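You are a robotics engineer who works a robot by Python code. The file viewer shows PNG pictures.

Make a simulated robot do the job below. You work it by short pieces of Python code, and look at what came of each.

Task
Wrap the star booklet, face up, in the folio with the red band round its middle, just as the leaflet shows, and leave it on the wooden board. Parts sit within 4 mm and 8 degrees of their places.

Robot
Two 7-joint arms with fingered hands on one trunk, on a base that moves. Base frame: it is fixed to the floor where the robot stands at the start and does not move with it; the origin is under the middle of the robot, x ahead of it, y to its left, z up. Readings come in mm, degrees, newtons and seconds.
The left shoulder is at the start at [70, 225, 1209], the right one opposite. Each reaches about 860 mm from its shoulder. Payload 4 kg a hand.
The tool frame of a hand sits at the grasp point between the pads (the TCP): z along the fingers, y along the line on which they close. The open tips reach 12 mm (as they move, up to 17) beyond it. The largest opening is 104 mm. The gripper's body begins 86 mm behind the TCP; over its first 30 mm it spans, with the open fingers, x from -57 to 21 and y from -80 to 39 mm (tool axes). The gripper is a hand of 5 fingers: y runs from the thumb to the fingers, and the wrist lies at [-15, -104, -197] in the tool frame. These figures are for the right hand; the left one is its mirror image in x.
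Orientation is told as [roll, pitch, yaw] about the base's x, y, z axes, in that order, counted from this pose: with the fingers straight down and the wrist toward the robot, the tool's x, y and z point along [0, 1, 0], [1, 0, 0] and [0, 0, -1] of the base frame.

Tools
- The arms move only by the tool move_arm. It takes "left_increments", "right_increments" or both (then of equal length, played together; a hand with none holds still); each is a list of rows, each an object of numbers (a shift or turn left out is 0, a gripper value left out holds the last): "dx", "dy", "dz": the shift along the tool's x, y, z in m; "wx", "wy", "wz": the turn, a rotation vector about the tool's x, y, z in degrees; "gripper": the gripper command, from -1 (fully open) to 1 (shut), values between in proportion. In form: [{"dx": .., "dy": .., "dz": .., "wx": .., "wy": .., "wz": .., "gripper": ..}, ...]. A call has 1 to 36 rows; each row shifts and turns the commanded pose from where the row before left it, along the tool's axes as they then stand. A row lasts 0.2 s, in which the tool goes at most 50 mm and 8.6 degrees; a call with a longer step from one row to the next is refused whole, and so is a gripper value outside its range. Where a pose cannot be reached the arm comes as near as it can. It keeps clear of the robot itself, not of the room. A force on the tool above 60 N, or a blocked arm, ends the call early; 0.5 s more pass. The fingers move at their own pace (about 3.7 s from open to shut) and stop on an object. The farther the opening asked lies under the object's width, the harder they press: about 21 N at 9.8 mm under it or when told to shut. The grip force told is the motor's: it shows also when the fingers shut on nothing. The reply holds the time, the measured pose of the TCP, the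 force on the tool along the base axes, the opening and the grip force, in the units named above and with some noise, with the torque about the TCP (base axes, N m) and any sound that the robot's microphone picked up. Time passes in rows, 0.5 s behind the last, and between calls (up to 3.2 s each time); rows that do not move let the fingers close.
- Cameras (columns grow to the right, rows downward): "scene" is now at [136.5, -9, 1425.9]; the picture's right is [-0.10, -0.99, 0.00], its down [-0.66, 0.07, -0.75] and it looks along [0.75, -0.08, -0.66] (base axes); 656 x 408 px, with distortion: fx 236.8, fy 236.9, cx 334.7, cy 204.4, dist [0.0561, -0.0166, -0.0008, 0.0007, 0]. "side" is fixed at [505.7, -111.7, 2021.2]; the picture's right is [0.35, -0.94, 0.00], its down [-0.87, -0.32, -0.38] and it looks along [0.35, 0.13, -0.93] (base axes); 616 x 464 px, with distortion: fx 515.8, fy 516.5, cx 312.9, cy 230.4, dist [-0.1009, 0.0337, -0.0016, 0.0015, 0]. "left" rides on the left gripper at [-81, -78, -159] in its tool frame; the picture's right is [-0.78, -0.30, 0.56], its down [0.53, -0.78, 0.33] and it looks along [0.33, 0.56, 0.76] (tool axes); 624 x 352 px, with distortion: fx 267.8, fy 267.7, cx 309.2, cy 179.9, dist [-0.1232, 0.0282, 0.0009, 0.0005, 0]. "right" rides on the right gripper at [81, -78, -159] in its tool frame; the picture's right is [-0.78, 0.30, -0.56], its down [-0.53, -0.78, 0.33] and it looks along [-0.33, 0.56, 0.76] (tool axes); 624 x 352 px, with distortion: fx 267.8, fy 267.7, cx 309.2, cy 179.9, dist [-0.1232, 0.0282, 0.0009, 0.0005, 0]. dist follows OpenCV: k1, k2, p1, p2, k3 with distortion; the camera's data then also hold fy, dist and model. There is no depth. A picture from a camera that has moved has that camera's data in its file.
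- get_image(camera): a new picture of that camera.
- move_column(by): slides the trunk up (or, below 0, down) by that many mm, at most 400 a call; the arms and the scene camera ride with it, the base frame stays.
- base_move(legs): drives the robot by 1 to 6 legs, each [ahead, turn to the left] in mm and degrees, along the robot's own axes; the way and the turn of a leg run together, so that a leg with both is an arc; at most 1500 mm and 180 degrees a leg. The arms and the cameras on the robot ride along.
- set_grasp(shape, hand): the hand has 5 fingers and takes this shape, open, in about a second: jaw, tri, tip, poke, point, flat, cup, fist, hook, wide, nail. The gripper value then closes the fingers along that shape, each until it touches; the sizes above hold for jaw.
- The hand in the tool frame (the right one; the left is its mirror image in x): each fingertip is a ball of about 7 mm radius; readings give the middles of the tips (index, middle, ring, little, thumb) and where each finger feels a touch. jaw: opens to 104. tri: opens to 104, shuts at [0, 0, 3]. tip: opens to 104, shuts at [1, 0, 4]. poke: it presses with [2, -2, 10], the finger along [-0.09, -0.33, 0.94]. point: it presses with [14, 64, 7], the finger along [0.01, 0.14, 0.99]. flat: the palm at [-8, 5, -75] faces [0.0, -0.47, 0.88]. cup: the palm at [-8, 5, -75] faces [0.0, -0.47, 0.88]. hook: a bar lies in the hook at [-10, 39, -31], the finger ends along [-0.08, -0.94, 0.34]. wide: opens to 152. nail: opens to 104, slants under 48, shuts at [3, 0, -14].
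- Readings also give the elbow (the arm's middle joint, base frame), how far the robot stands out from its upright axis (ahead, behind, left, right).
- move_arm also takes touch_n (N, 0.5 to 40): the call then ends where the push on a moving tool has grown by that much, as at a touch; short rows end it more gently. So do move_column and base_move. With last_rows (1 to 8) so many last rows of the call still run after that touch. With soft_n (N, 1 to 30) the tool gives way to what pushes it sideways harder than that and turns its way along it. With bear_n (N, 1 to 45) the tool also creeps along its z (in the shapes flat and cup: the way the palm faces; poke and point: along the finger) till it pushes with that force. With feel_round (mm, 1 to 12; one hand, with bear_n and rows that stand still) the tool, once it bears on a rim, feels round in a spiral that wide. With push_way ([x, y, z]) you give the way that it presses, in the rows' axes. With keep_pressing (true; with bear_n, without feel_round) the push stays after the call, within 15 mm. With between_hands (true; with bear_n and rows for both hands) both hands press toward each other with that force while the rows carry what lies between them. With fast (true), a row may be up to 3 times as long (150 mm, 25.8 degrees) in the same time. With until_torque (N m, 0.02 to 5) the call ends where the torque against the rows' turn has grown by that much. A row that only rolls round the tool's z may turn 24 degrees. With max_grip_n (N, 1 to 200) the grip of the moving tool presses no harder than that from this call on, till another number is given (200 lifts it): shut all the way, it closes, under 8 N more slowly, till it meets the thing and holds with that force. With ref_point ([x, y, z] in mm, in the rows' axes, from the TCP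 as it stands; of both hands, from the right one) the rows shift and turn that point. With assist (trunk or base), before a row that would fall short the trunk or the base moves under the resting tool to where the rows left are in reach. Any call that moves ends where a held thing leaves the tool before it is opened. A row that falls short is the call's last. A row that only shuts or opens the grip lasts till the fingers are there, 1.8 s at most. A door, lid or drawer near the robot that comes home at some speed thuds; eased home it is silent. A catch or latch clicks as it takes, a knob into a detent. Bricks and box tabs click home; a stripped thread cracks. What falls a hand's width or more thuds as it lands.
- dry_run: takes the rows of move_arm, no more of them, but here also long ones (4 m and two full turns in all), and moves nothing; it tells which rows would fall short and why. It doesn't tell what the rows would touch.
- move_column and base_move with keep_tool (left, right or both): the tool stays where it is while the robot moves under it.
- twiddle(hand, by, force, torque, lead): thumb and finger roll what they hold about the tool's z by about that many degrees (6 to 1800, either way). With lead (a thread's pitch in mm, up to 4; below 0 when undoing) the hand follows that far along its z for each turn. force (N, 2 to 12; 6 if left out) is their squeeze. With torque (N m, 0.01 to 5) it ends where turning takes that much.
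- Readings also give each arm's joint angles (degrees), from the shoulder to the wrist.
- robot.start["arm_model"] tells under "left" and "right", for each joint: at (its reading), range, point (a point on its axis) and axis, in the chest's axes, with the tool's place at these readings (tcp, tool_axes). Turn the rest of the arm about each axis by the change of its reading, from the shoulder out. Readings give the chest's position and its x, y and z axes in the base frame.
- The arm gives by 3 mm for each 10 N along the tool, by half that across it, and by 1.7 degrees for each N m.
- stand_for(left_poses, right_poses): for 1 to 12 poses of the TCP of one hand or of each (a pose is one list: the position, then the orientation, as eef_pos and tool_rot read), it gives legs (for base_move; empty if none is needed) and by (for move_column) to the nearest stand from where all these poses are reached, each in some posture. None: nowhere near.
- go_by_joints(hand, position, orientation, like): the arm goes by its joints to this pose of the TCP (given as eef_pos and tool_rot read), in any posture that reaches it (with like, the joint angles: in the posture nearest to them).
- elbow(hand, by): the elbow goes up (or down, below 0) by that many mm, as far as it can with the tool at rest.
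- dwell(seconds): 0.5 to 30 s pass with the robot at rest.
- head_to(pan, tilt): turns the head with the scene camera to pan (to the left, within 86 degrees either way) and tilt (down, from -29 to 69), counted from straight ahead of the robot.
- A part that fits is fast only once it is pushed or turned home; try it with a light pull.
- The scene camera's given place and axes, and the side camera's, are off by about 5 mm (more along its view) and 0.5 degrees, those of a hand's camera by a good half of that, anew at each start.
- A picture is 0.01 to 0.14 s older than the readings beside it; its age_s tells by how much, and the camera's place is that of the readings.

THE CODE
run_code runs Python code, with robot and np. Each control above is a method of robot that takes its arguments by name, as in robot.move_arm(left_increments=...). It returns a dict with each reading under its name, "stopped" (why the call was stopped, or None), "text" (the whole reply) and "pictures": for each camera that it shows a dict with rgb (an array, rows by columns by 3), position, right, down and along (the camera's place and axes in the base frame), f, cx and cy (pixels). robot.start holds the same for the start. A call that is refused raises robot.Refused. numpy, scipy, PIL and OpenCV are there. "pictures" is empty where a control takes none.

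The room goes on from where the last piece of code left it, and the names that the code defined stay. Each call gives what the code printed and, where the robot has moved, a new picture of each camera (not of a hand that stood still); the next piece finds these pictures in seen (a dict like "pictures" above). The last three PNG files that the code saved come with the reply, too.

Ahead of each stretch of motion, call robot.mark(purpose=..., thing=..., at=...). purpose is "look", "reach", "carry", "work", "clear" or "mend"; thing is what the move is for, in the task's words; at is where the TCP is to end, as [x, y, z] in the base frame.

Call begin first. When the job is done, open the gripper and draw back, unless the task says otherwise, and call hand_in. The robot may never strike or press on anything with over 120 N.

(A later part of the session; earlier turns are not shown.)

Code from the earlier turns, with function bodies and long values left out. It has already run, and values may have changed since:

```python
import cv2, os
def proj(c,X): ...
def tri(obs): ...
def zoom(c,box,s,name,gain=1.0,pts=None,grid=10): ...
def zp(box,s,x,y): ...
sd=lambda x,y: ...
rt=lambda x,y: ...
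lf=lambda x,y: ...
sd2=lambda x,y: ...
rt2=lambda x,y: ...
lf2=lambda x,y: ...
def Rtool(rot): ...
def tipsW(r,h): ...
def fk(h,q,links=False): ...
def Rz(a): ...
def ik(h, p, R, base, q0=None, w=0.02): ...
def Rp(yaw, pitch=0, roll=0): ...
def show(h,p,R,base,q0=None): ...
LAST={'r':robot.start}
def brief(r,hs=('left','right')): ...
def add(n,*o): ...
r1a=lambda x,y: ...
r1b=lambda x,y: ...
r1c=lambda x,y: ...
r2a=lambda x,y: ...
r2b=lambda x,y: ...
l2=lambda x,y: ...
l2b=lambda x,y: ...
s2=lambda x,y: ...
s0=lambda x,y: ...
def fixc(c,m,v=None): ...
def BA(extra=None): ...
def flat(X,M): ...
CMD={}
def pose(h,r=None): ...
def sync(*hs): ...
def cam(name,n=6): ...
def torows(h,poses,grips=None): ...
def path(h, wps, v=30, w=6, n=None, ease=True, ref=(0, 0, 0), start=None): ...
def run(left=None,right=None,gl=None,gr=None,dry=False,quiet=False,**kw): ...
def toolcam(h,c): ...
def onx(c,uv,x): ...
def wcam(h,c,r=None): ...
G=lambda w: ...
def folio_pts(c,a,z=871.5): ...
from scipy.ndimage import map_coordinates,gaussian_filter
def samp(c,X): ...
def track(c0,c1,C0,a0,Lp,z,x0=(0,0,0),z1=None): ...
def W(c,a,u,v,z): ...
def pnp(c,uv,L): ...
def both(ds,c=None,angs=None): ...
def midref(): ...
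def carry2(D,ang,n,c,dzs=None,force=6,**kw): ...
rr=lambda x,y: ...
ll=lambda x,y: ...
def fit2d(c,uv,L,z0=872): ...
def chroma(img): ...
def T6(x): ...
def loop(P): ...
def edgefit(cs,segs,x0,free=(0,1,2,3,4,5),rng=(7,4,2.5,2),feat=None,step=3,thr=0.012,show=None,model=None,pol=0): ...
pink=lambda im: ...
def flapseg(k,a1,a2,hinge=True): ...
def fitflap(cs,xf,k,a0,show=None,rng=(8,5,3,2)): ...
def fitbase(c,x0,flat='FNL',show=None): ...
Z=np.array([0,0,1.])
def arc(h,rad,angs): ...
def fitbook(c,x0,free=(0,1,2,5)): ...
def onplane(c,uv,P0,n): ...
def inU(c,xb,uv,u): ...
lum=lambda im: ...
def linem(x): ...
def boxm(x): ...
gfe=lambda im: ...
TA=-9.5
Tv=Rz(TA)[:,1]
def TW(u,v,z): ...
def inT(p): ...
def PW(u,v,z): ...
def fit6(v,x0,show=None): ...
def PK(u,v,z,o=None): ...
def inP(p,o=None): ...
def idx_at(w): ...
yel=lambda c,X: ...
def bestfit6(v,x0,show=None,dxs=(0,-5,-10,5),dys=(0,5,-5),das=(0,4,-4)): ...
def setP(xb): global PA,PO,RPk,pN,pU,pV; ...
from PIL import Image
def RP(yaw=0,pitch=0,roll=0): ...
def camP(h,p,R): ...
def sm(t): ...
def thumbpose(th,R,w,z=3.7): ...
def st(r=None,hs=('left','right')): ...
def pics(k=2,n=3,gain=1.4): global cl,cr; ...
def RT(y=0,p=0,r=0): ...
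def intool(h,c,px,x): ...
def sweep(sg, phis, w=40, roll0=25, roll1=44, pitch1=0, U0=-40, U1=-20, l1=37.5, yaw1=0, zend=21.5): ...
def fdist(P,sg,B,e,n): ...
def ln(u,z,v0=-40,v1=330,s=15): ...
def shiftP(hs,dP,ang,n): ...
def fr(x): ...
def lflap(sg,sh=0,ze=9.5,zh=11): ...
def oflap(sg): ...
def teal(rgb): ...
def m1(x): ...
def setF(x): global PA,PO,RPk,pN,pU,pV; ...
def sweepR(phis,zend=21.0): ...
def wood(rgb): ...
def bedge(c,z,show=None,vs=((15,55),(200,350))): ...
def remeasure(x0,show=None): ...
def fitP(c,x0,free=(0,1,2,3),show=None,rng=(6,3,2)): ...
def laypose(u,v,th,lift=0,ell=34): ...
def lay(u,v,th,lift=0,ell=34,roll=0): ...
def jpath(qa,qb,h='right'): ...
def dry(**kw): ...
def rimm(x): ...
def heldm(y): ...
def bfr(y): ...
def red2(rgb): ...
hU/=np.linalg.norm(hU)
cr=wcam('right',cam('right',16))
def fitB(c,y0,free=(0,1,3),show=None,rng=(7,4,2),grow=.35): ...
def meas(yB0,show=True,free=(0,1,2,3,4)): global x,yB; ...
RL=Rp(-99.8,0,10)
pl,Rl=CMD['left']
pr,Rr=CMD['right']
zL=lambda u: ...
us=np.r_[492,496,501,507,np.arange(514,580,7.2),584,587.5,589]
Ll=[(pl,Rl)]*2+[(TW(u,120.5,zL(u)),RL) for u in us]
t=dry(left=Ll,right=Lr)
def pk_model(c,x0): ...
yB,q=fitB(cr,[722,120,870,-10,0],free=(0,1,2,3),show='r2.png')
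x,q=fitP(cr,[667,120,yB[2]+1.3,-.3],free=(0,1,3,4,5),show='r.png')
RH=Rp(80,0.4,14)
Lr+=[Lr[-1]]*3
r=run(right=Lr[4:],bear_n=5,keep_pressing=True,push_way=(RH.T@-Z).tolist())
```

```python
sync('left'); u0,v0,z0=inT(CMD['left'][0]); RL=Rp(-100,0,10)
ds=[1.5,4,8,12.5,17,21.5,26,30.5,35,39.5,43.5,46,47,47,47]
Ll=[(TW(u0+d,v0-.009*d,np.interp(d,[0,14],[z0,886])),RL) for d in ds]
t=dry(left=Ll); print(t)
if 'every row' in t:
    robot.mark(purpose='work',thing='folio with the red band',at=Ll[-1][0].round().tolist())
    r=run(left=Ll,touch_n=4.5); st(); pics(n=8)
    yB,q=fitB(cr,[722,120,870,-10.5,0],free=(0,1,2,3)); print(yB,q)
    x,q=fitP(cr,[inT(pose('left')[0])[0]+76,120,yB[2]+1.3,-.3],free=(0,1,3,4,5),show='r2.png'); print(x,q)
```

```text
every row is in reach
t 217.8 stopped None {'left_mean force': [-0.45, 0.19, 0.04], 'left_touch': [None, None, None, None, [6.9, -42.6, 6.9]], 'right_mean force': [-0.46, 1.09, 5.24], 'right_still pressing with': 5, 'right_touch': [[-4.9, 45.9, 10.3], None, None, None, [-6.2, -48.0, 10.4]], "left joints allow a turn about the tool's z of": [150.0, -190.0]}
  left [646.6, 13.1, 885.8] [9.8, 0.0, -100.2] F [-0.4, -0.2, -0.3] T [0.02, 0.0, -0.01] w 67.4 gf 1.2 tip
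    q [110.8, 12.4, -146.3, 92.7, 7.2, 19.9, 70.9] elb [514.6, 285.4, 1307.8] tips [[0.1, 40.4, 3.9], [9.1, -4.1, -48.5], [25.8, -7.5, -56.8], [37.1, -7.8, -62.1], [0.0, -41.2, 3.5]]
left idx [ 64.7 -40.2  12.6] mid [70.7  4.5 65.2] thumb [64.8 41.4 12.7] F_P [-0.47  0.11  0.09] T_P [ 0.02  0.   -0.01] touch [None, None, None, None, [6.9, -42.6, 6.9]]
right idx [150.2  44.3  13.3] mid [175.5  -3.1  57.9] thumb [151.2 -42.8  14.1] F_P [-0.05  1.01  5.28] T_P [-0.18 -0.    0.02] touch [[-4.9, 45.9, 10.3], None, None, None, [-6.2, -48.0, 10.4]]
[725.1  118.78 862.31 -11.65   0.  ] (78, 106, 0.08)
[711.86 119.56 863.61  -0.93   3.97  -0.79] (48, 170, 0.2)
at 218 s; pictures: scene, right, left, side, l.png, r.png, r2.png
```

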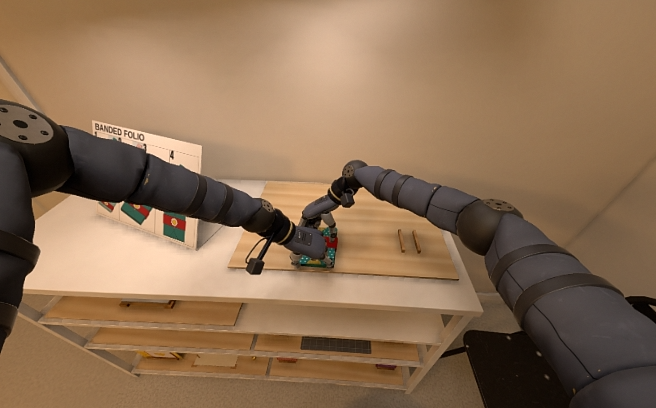

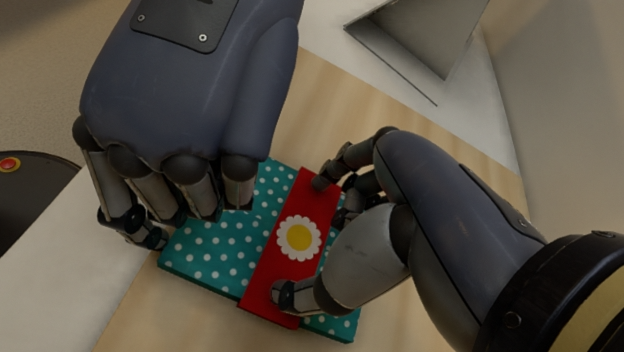

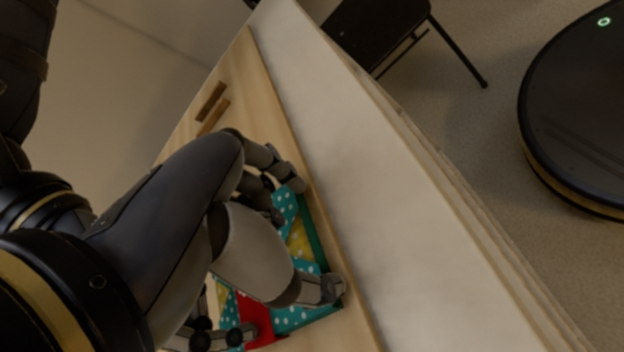

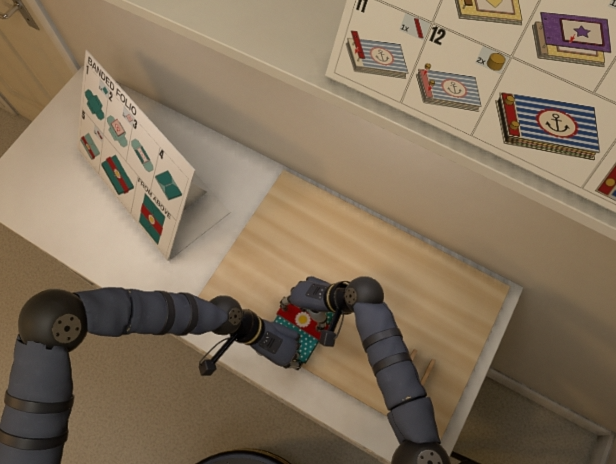

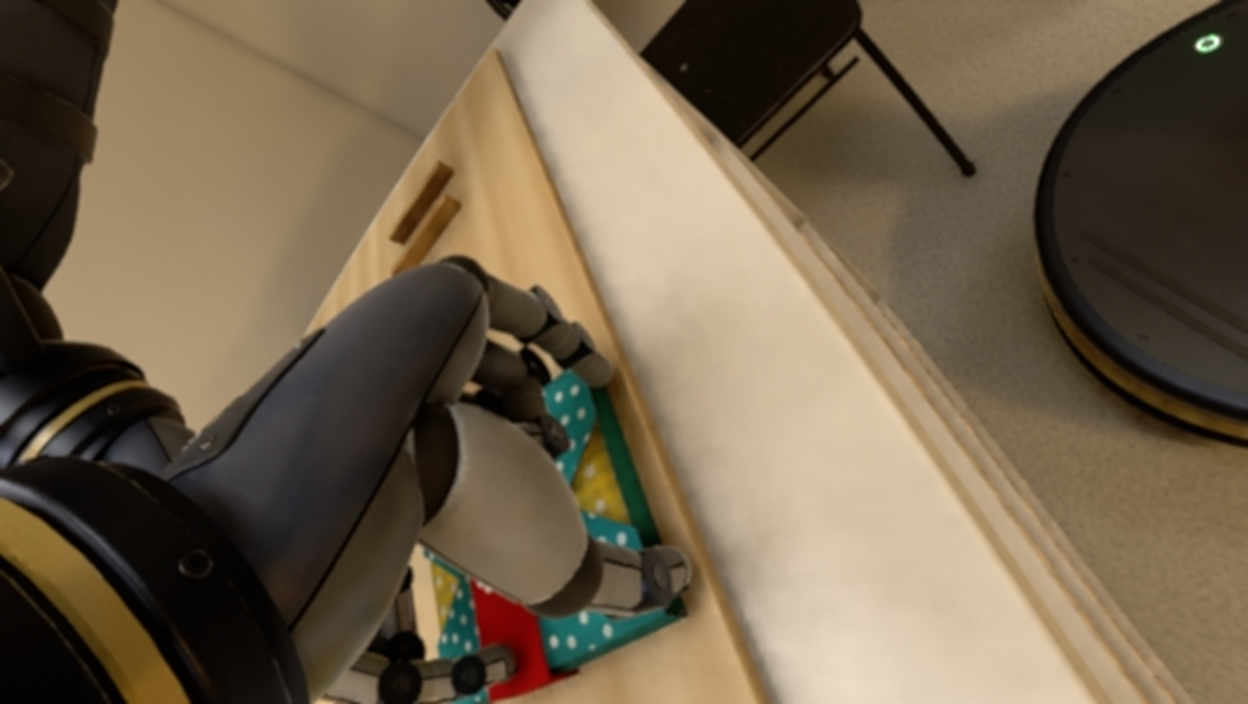

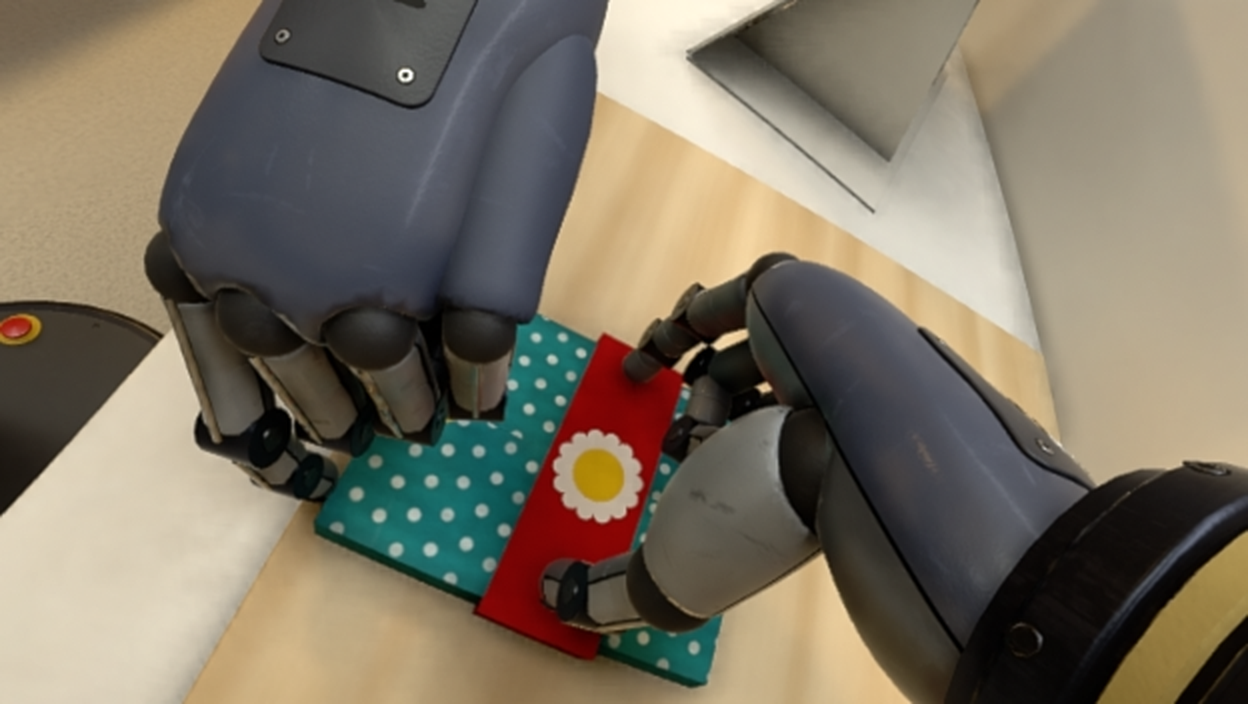

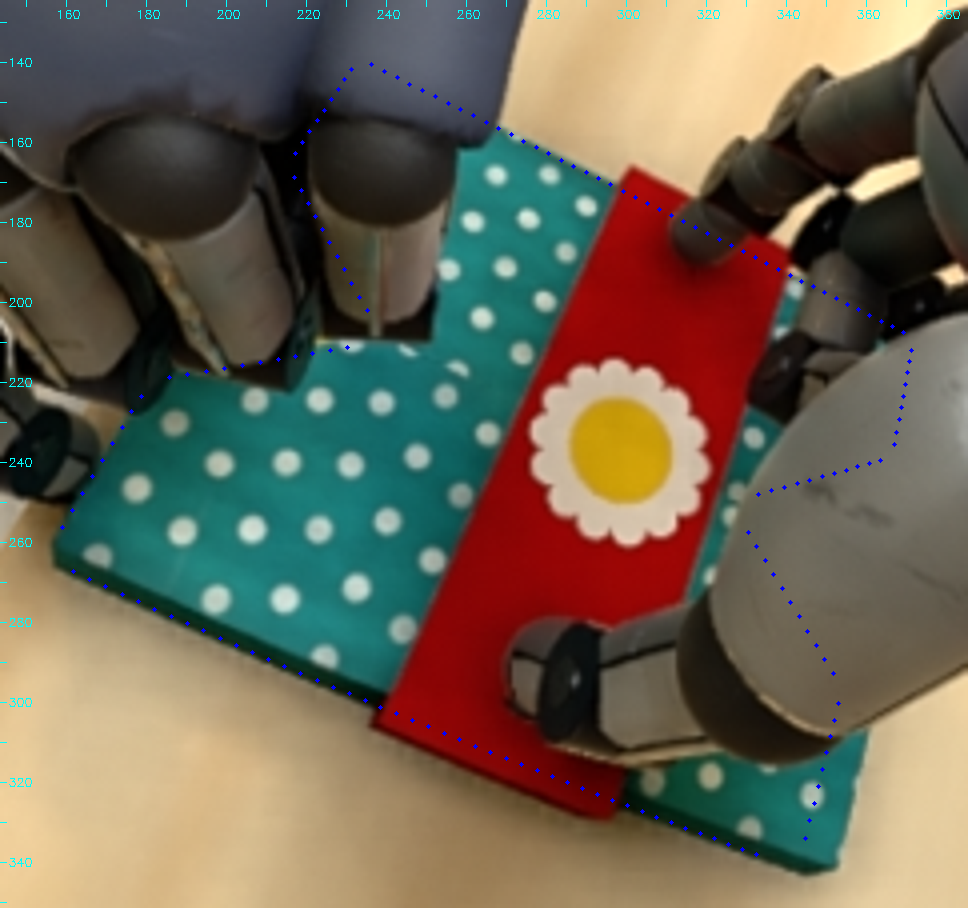

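```python
cr=wcam('right',cam('right',16))
def edge_u(c,u0,vs,z,feat,rg=6):
    out=[]
    for v in vs:
        us=np.arange(u0-rg,u0+rg,.1); pr=0
        for dv in(-1,0,1):
            uv=proj(c,np.array([TW(u,v+dv,z) for u in us])); rgb=np.stack([map_coordinates(c['rgb'][...,k],[uv[:,1],uv[:,0]],order=3) for k in range(3)],1)
            pr=pr+feat(rgb)
        g=np.abs(gaussian_filter(pr,5,order=1)); out.append(round(us[g.argmax()],1))
    return out
fR=lambda a:a[:,0]; fRG=lambda a:a[:,0]-a[:,1]
for zt in(884,886):
    a=edge_u(cr,645,[68,70,72],zt-3,fRG); b=edge_u(cr,702,[70,80,100,140,165],zt,fRG); c_=edge_u(cr,742,[66,68,100,140,165],zt,fRG); d=edge_u(cr,785,[68,72,76,80],zt-3,fRG,8)
    print(zt,a,b,c_,d)
```

```text
884 [np.float64(642.3), np.float64(642.2), np.float64(642.2)] [np.float64(700.6), np.float64(701.0), np.float64(701.9), np.float64(703.4), np.float64(704.3)] [np.float64(741.6), np.float64(741.8), np.float64(742.9), np.float64(743.9), np.float64(745.4)] [np.float64(785.0), np.float64(785.3), np.float64(785.4), np.float64(785.4)]
886 [np.float64(642.7), np.float64(642.6), np.float64(642.5)] [np.float64(700.4), np.float64(700.8), np.float64(701.7), np.float64(703.2), np.float64(704.1)] [np.float64(741.0), np.float64(747.1), np.float64(742.3), np.float64(743.0), np.float64(744.7)] [np.float64(784.0), np.float64(784.2), np.float64(784.3), np.float64(784.3)]
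at 218 s; pictures: none, as the robot has not moved
```

```python
p,R=CMD['left']; d=Rz(-10.4)@[1,0,0]
Ll=[(p+d*s,R) for s in(1.5,4,6.5,8,8.4,8.4)]
robot.mark(purpose='work',thing='folio with the red band',at=Ll[-1][0].round().tolist())
r=run(left=Ll,touch_n=4.5); st()
cr=wcam('right',cam('right',16)); zt=886
f=lambda l:[float(v) for v in l]
a=edge_u(cr,651,[68,70,72],zt-3,fRG); b=edge_u(cr,702,[70,80,100,140,165],zt,fRG); c_=edge_u(cr,742,[64,66,100,140,165],zt,fRG,4); d_=edge_u(cr,792,[68,70,72,76],zt-3,fRG,8)
print(f(a),f(b),f(c_),f(d_)); zoom(cr,(140,130,400,352),4,'r.png',1.6);
```

```text
t 219.4 stopped None {'right_still pressing with': 5, 'right_touch': [[-5.3, 46.4, 9.9], None, None, None, [-4.7, -49.1, 10.3]], "left joints allow a turn about the tool's z of": [150.0, -190.0]}
  left [654.6, 10.5, 885.8] [9.8, 0.0, -100.3] F [-0.6, -1.1, -0.1] T [0.03, 0.0, 0.03] w 67.4 gf 0.4 tip
    q [109.5, 13.0, -144.7, 90.7, 2.1, 21.1, 75.1] elb [519.4, 288.1, 1302.8] tips [[0.1, 40.4, 3.9], [9.1, -4.1, -48.5], [24.9, -7.1, -56.2], [37.1, -7.8, -62.1], [0.0, -41.2, 3.5]]
left idx [ 72.9 -41.3  11.6] mid [79.   3.3 64.3] thumb [73.1 40.3 11.7] F_P [-0.41 -1.19 -0.05] T_P [0.03 0.01 0.03] touch None
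right idx [150.6  44.1  13.3] mid [175.9  -3.3  57.6] thumb [150.7 -44.8  14.2] F_P [ 0.35 -0.63  4.79] T_P [-0.08 -0.01  0.01] touch [[-5.3, 46.4, 9.9], None, None, None, [-4.7, -49.1, 10.3]]
[651.3, 651.2, 651.2] [700.6, 701.0, 701.8, 703.4, 704.4] [741.2, 741.3, 742.5, 743.3, 744.9] [792.7, 792.8, 792.9, 792.9]
at 219 s; pictures: scene, left, side, r.png
```

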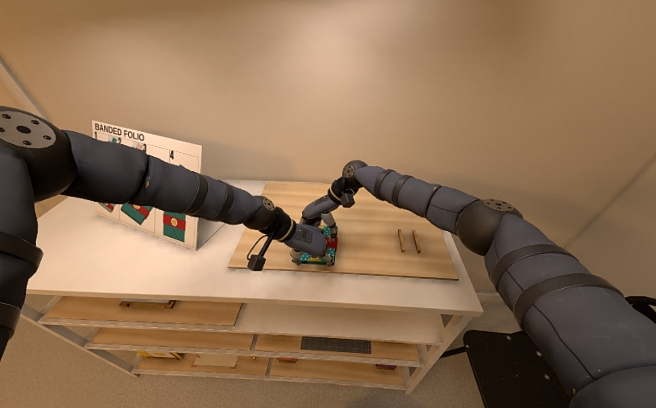

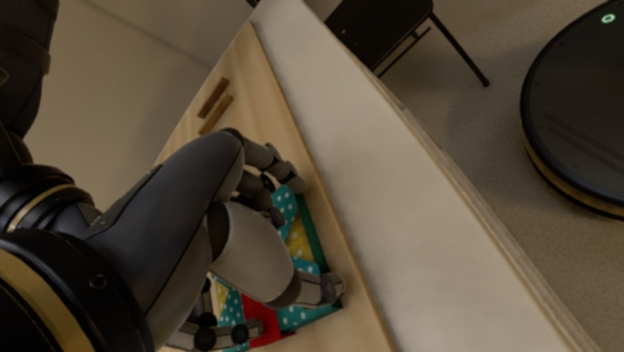

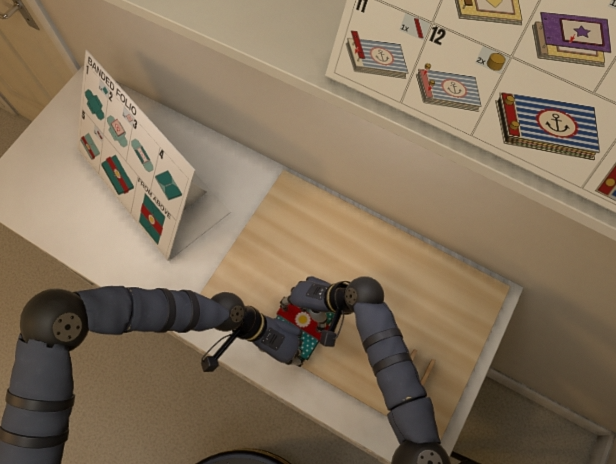

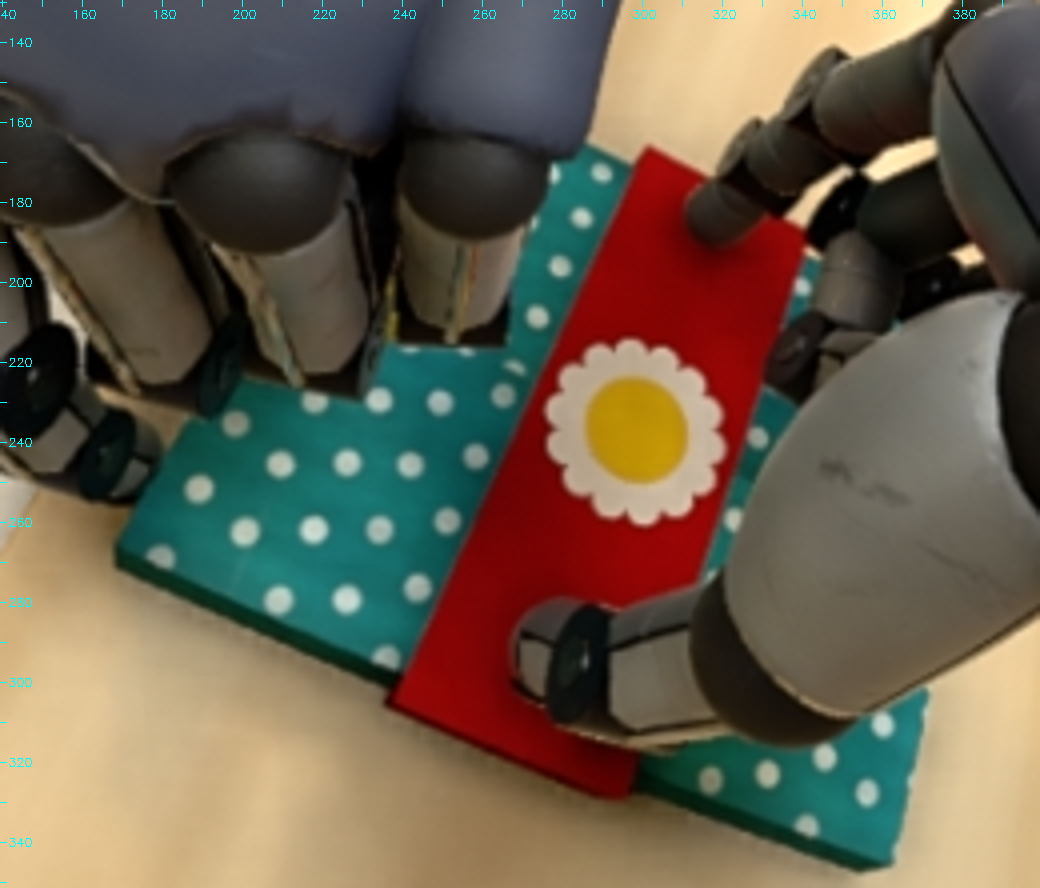

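```python
sync(); pl,Rl=CMD['left']; pr,Rr=CMD['right']
Ll=path('left',[(pl-d*9+Z*3,None),(pl-d*22+Z*40+Tv*15,None),(TW(580,250,1000),Rp(-90,5,5))],n=10)
Lr=path('right',[(pr+Z*25,None),(TW(715,-10,1000),Rp(82,5,5))],n=10)
t=dry(left=Ll,right=Lr); print(t)
if 'every row' in t:
    robot.mark(purpose='clear',thing='folio with the red band',at=Lr[-1][0].round().tolist())
    r=run(left=Ll,right=Lr,gl=[None]*3+[-1]*7,gr=[None]*3+[-1]*7); pics(n=12)
    cd=cam('side',12); zoom(cd,(255,275,355,370),10,'d.png',1.3);
```

```text
every row is in reach
t 221.9 stopped None {"left joints allow a turn about the tool's z of": [310.0, -20.0], "right joints allow a turn about the tool's z of": [230.0, -120.0]}
  left [614.2, 151.1, 1002.1] [4.9, -5.0, -90.5] F [-0.1, -0.8, -0.7] T [0.02, 0.0, 0.01] w 96.3 gf 0.0 tip
    q [128.5, 43.5, -146.8, 107.9, -17.9, 33.7, 94.5] elb [407.3, 442.1, 1352.8] tips [[0.6, 55.2, 3.3], [9.2, -3.9, -46.7], [24.9, -7.1, -56.2], [35.3, -8.3, -61.9], [-0.2, -60.0, 1.0]]
  right [702.4, -127.5, 995.7] [5.4, -4.9, 81.6] F [-0.7, 0.4, -0.4] T [-0.03, 0.01, 0.03] w 94.3 gf 0.1 tip
    q [82.0, 42.0, -82.2, 81.4, 117.9, -65.0, -48.4] elb [464.6, -429.4, 1176.1] tips [[0.0, 54.0, 4.2], [-8.4, -4.2, -46.5], [-24.6, -6.5, -54.9], [-36.1, -7.8, -62.3], [0.0, -58.8, 0.6]]
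at 236 s; pictures: scene, right, left, side, l.png, r.png, d.png
```

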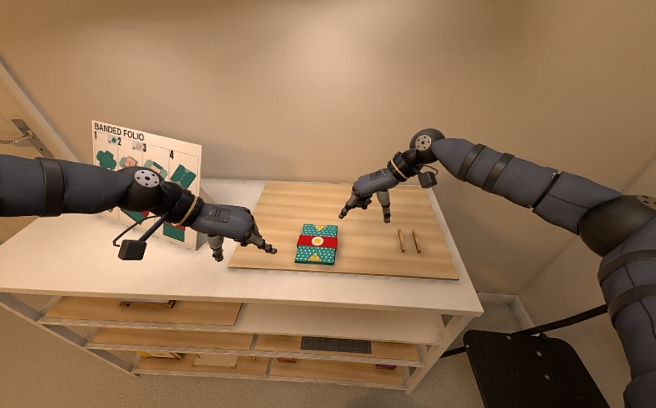

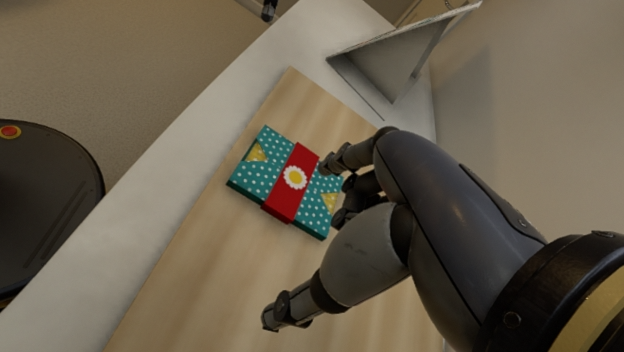

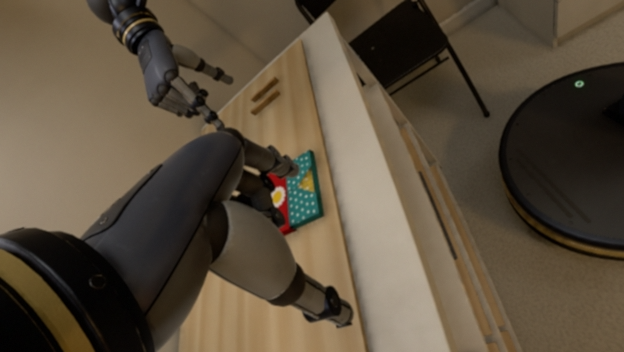

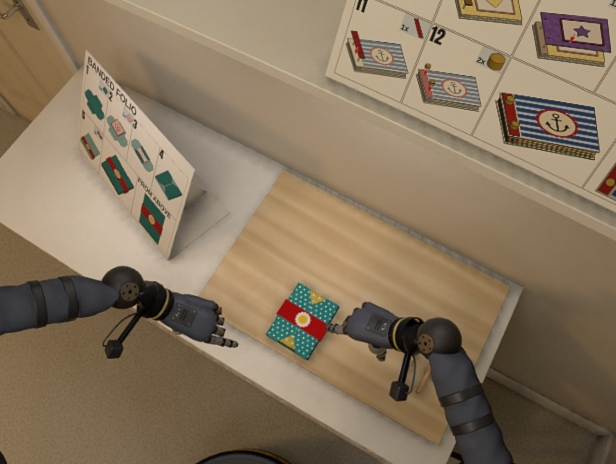

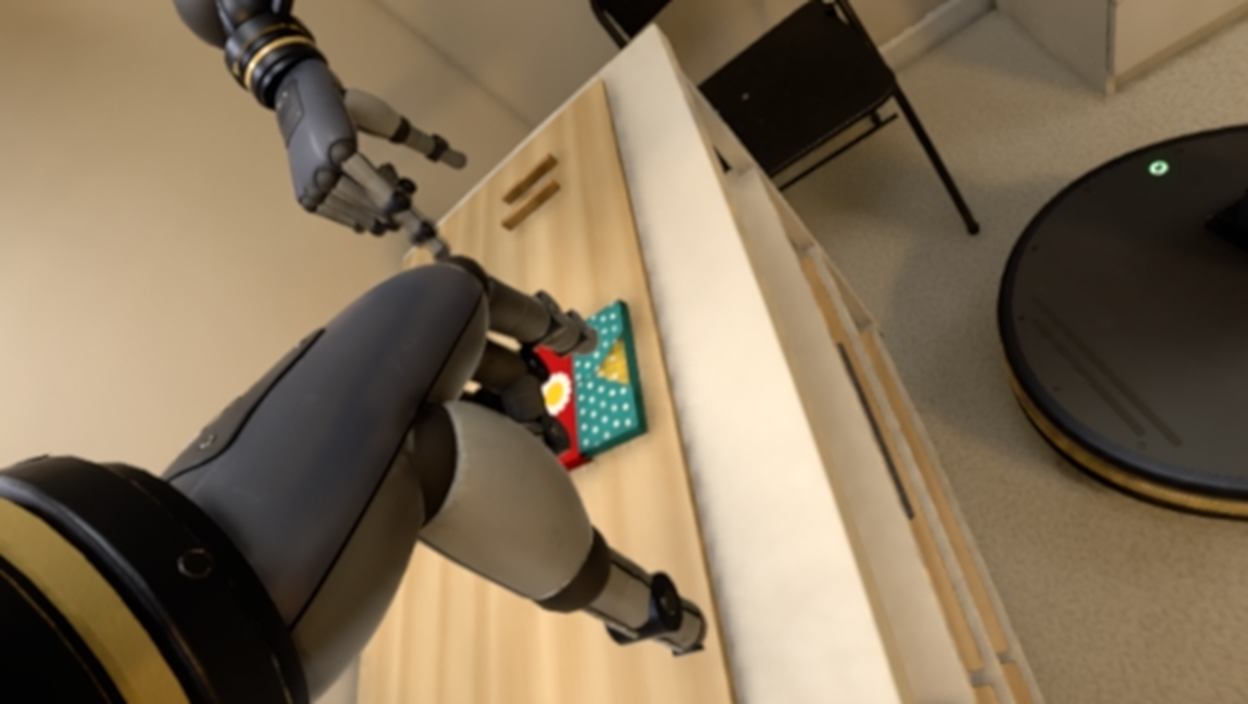

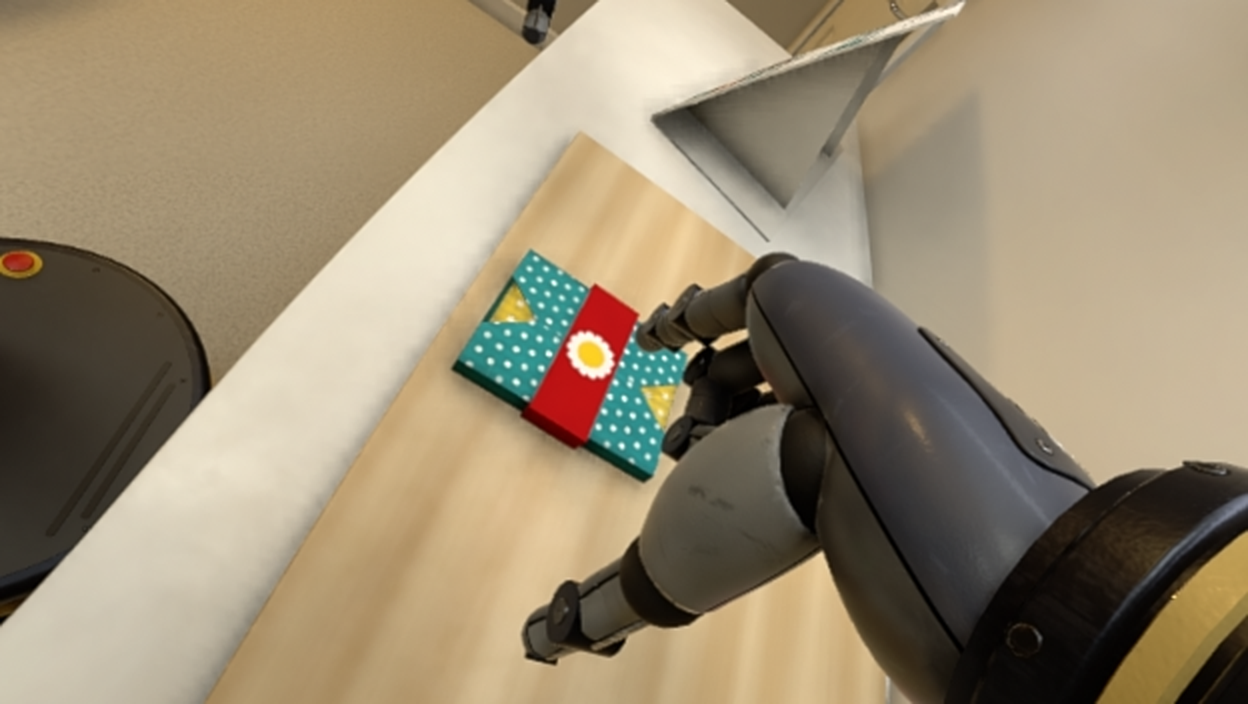

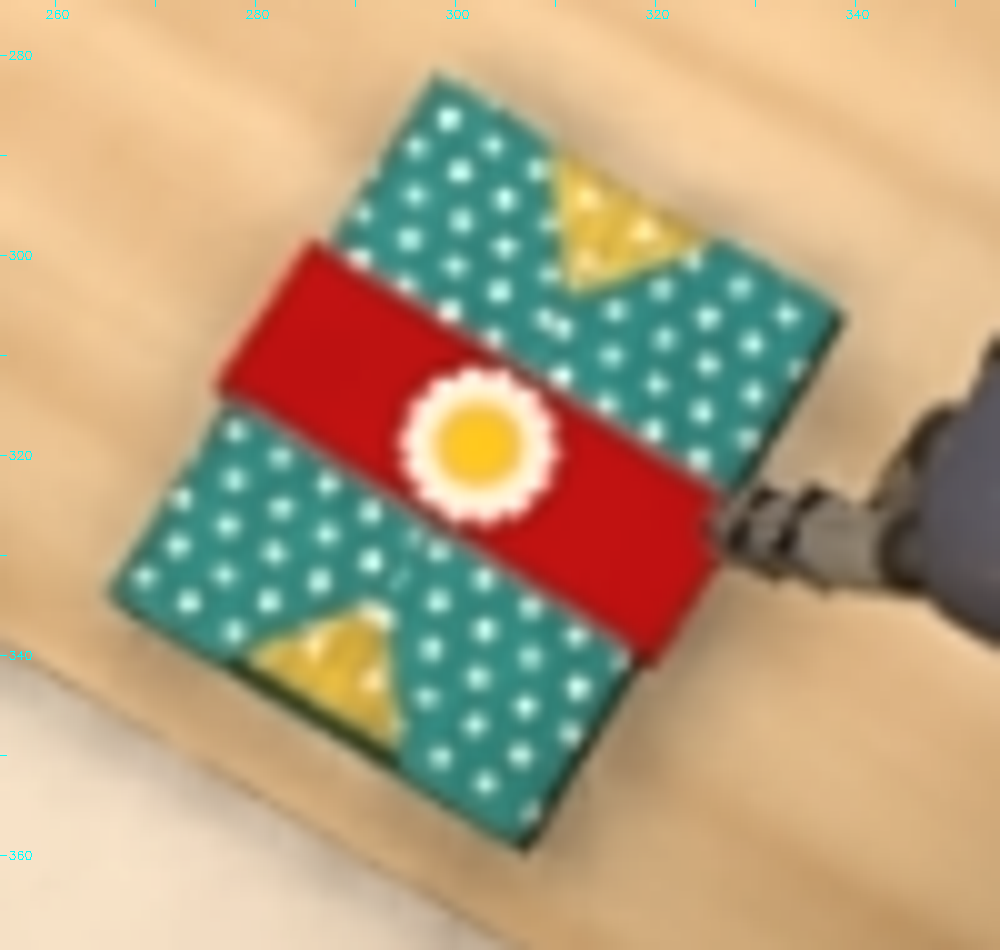

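```python
r=robot.get_image(camera='right')
if 'right_eef_pos' in r: LAST['r']=r
cr=wcam('right',cam('right',20)); cl=wcam('left',cam('left',20))
def orthoT(c,z,name,s=5,u0=630,u1=810,v0=45,v1=195,gain=1.5):
    us=np.arange(u1,u0,-1/s); vs=np.arange(v1,v0,-1/s); V,U=np.meshgrid(vs,us)
    P=np.c_[U.ravel(),V.ravel(),np.full(U.size,z)]@Rz(TA).T; uv=proj(c,P).astype(np.float32)
    im=cv2.remap(np.clip(c['rgb']*gain,0,255).astype(np.float32),uv[:,0].reshape(U.shape),uv[:,1].reshape(U.shape),cv2.INTER_CUBIC)
    im=np.clip(im,0,255).astype(np.uint8); Image.fromarray(im).save(name); return im
orthoT(cr,882,'o.png')
for nm,c,zt in(('right',cr,885),('side',cd,885)):
    print(nm,'rear',f(edge_u(c,652,[75,85,150,165],zt-3,lambda a:a[:,1]+a[:,2]-a[:,0])),'band',f(edge_u(c,702,[75,90,150,165],zt,fRG)),f(edge_u(c,743,[75,90,150,165],zt,fRG)),'far',f(edge_u(c,793,[75,85,150,165],zt-3,fRG)))
zoom(cr,(215,115,305,205),12,'r.png',2.0); zoom(cl,(275,140,345,230),12,'l.png',2.0);
```

```text
right rear [651.1, 651.5, 652.4, 653.5] band [699.9, 700.5, 702.7, 703.3] [740.1, 740.8, 742.9, 743.3] far [791.0, 790.9, 792.8, 792.3]
side rear [650.0, 650.1, 651.6, 651.8] band [698.6, 699.4, 701.7, 702.6] [738.5, 739.3, 742.0, 742.6] far [789.5, 789.8, 790.7, 791.2]
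at 252 s; pictures: o.png, r.png, l.png
```

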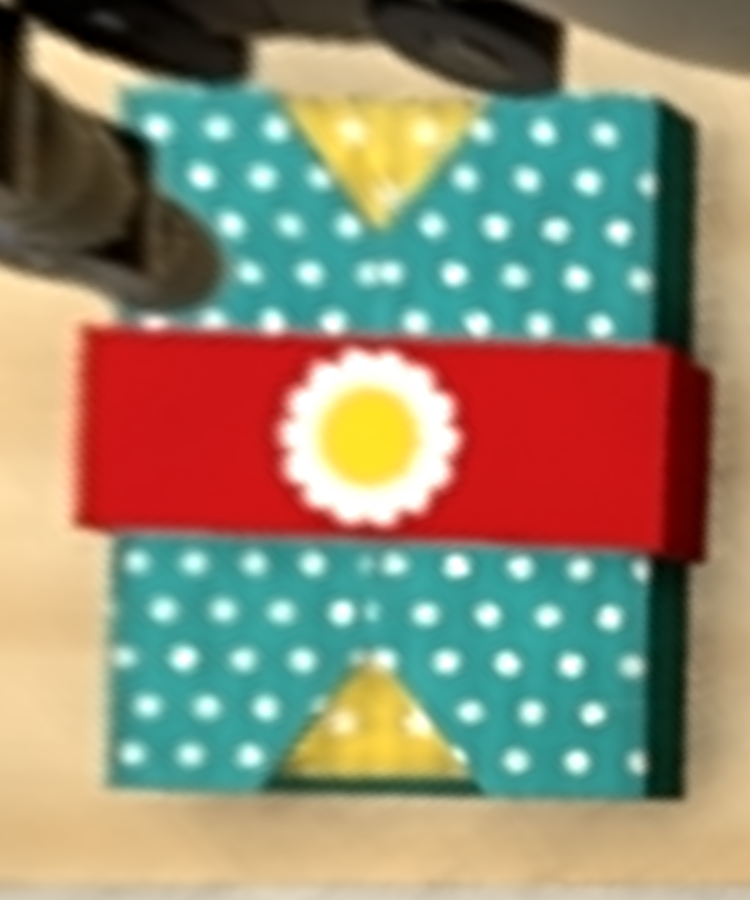

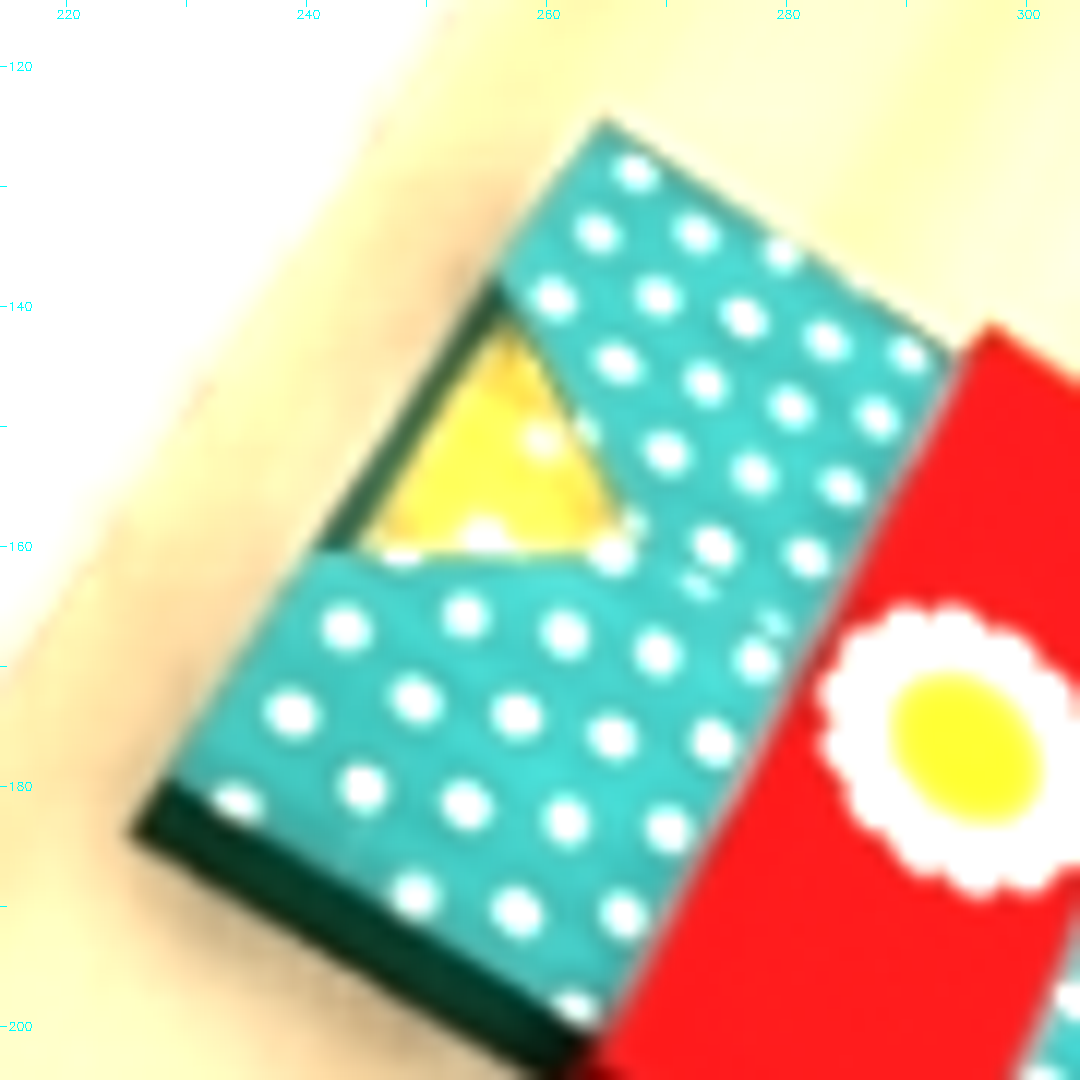

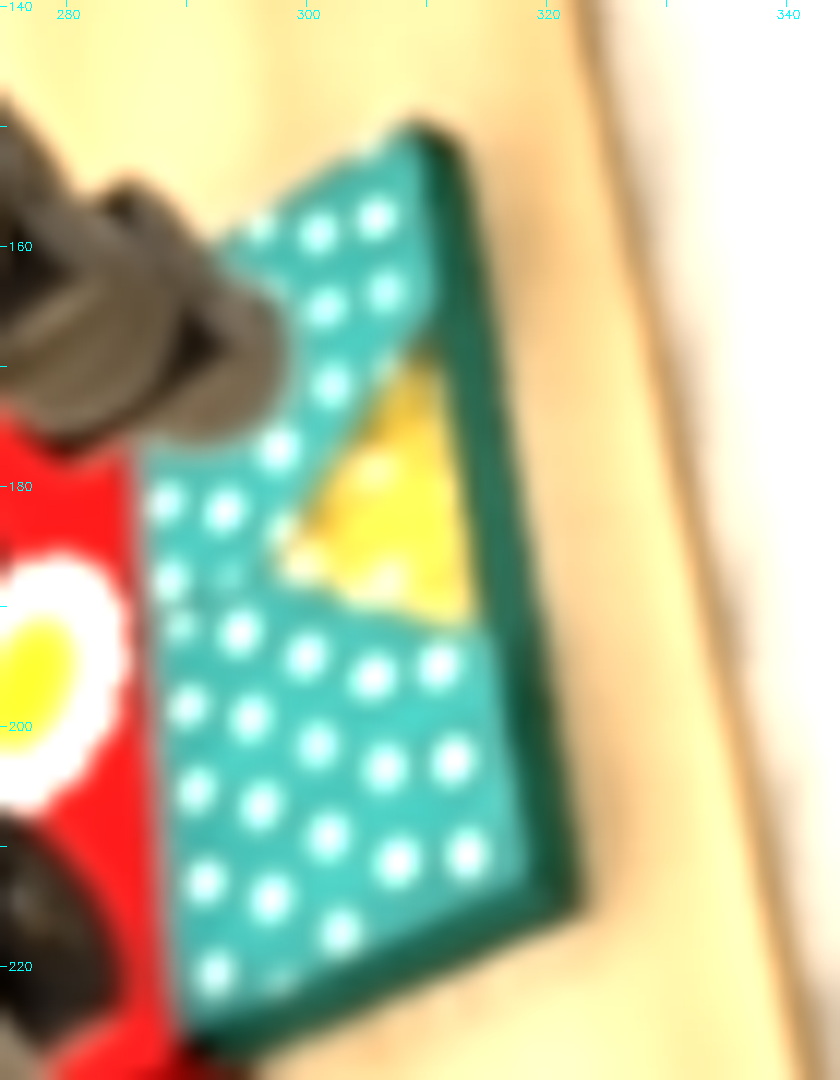

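Request:
hand_in()

```text
Handed in.
```

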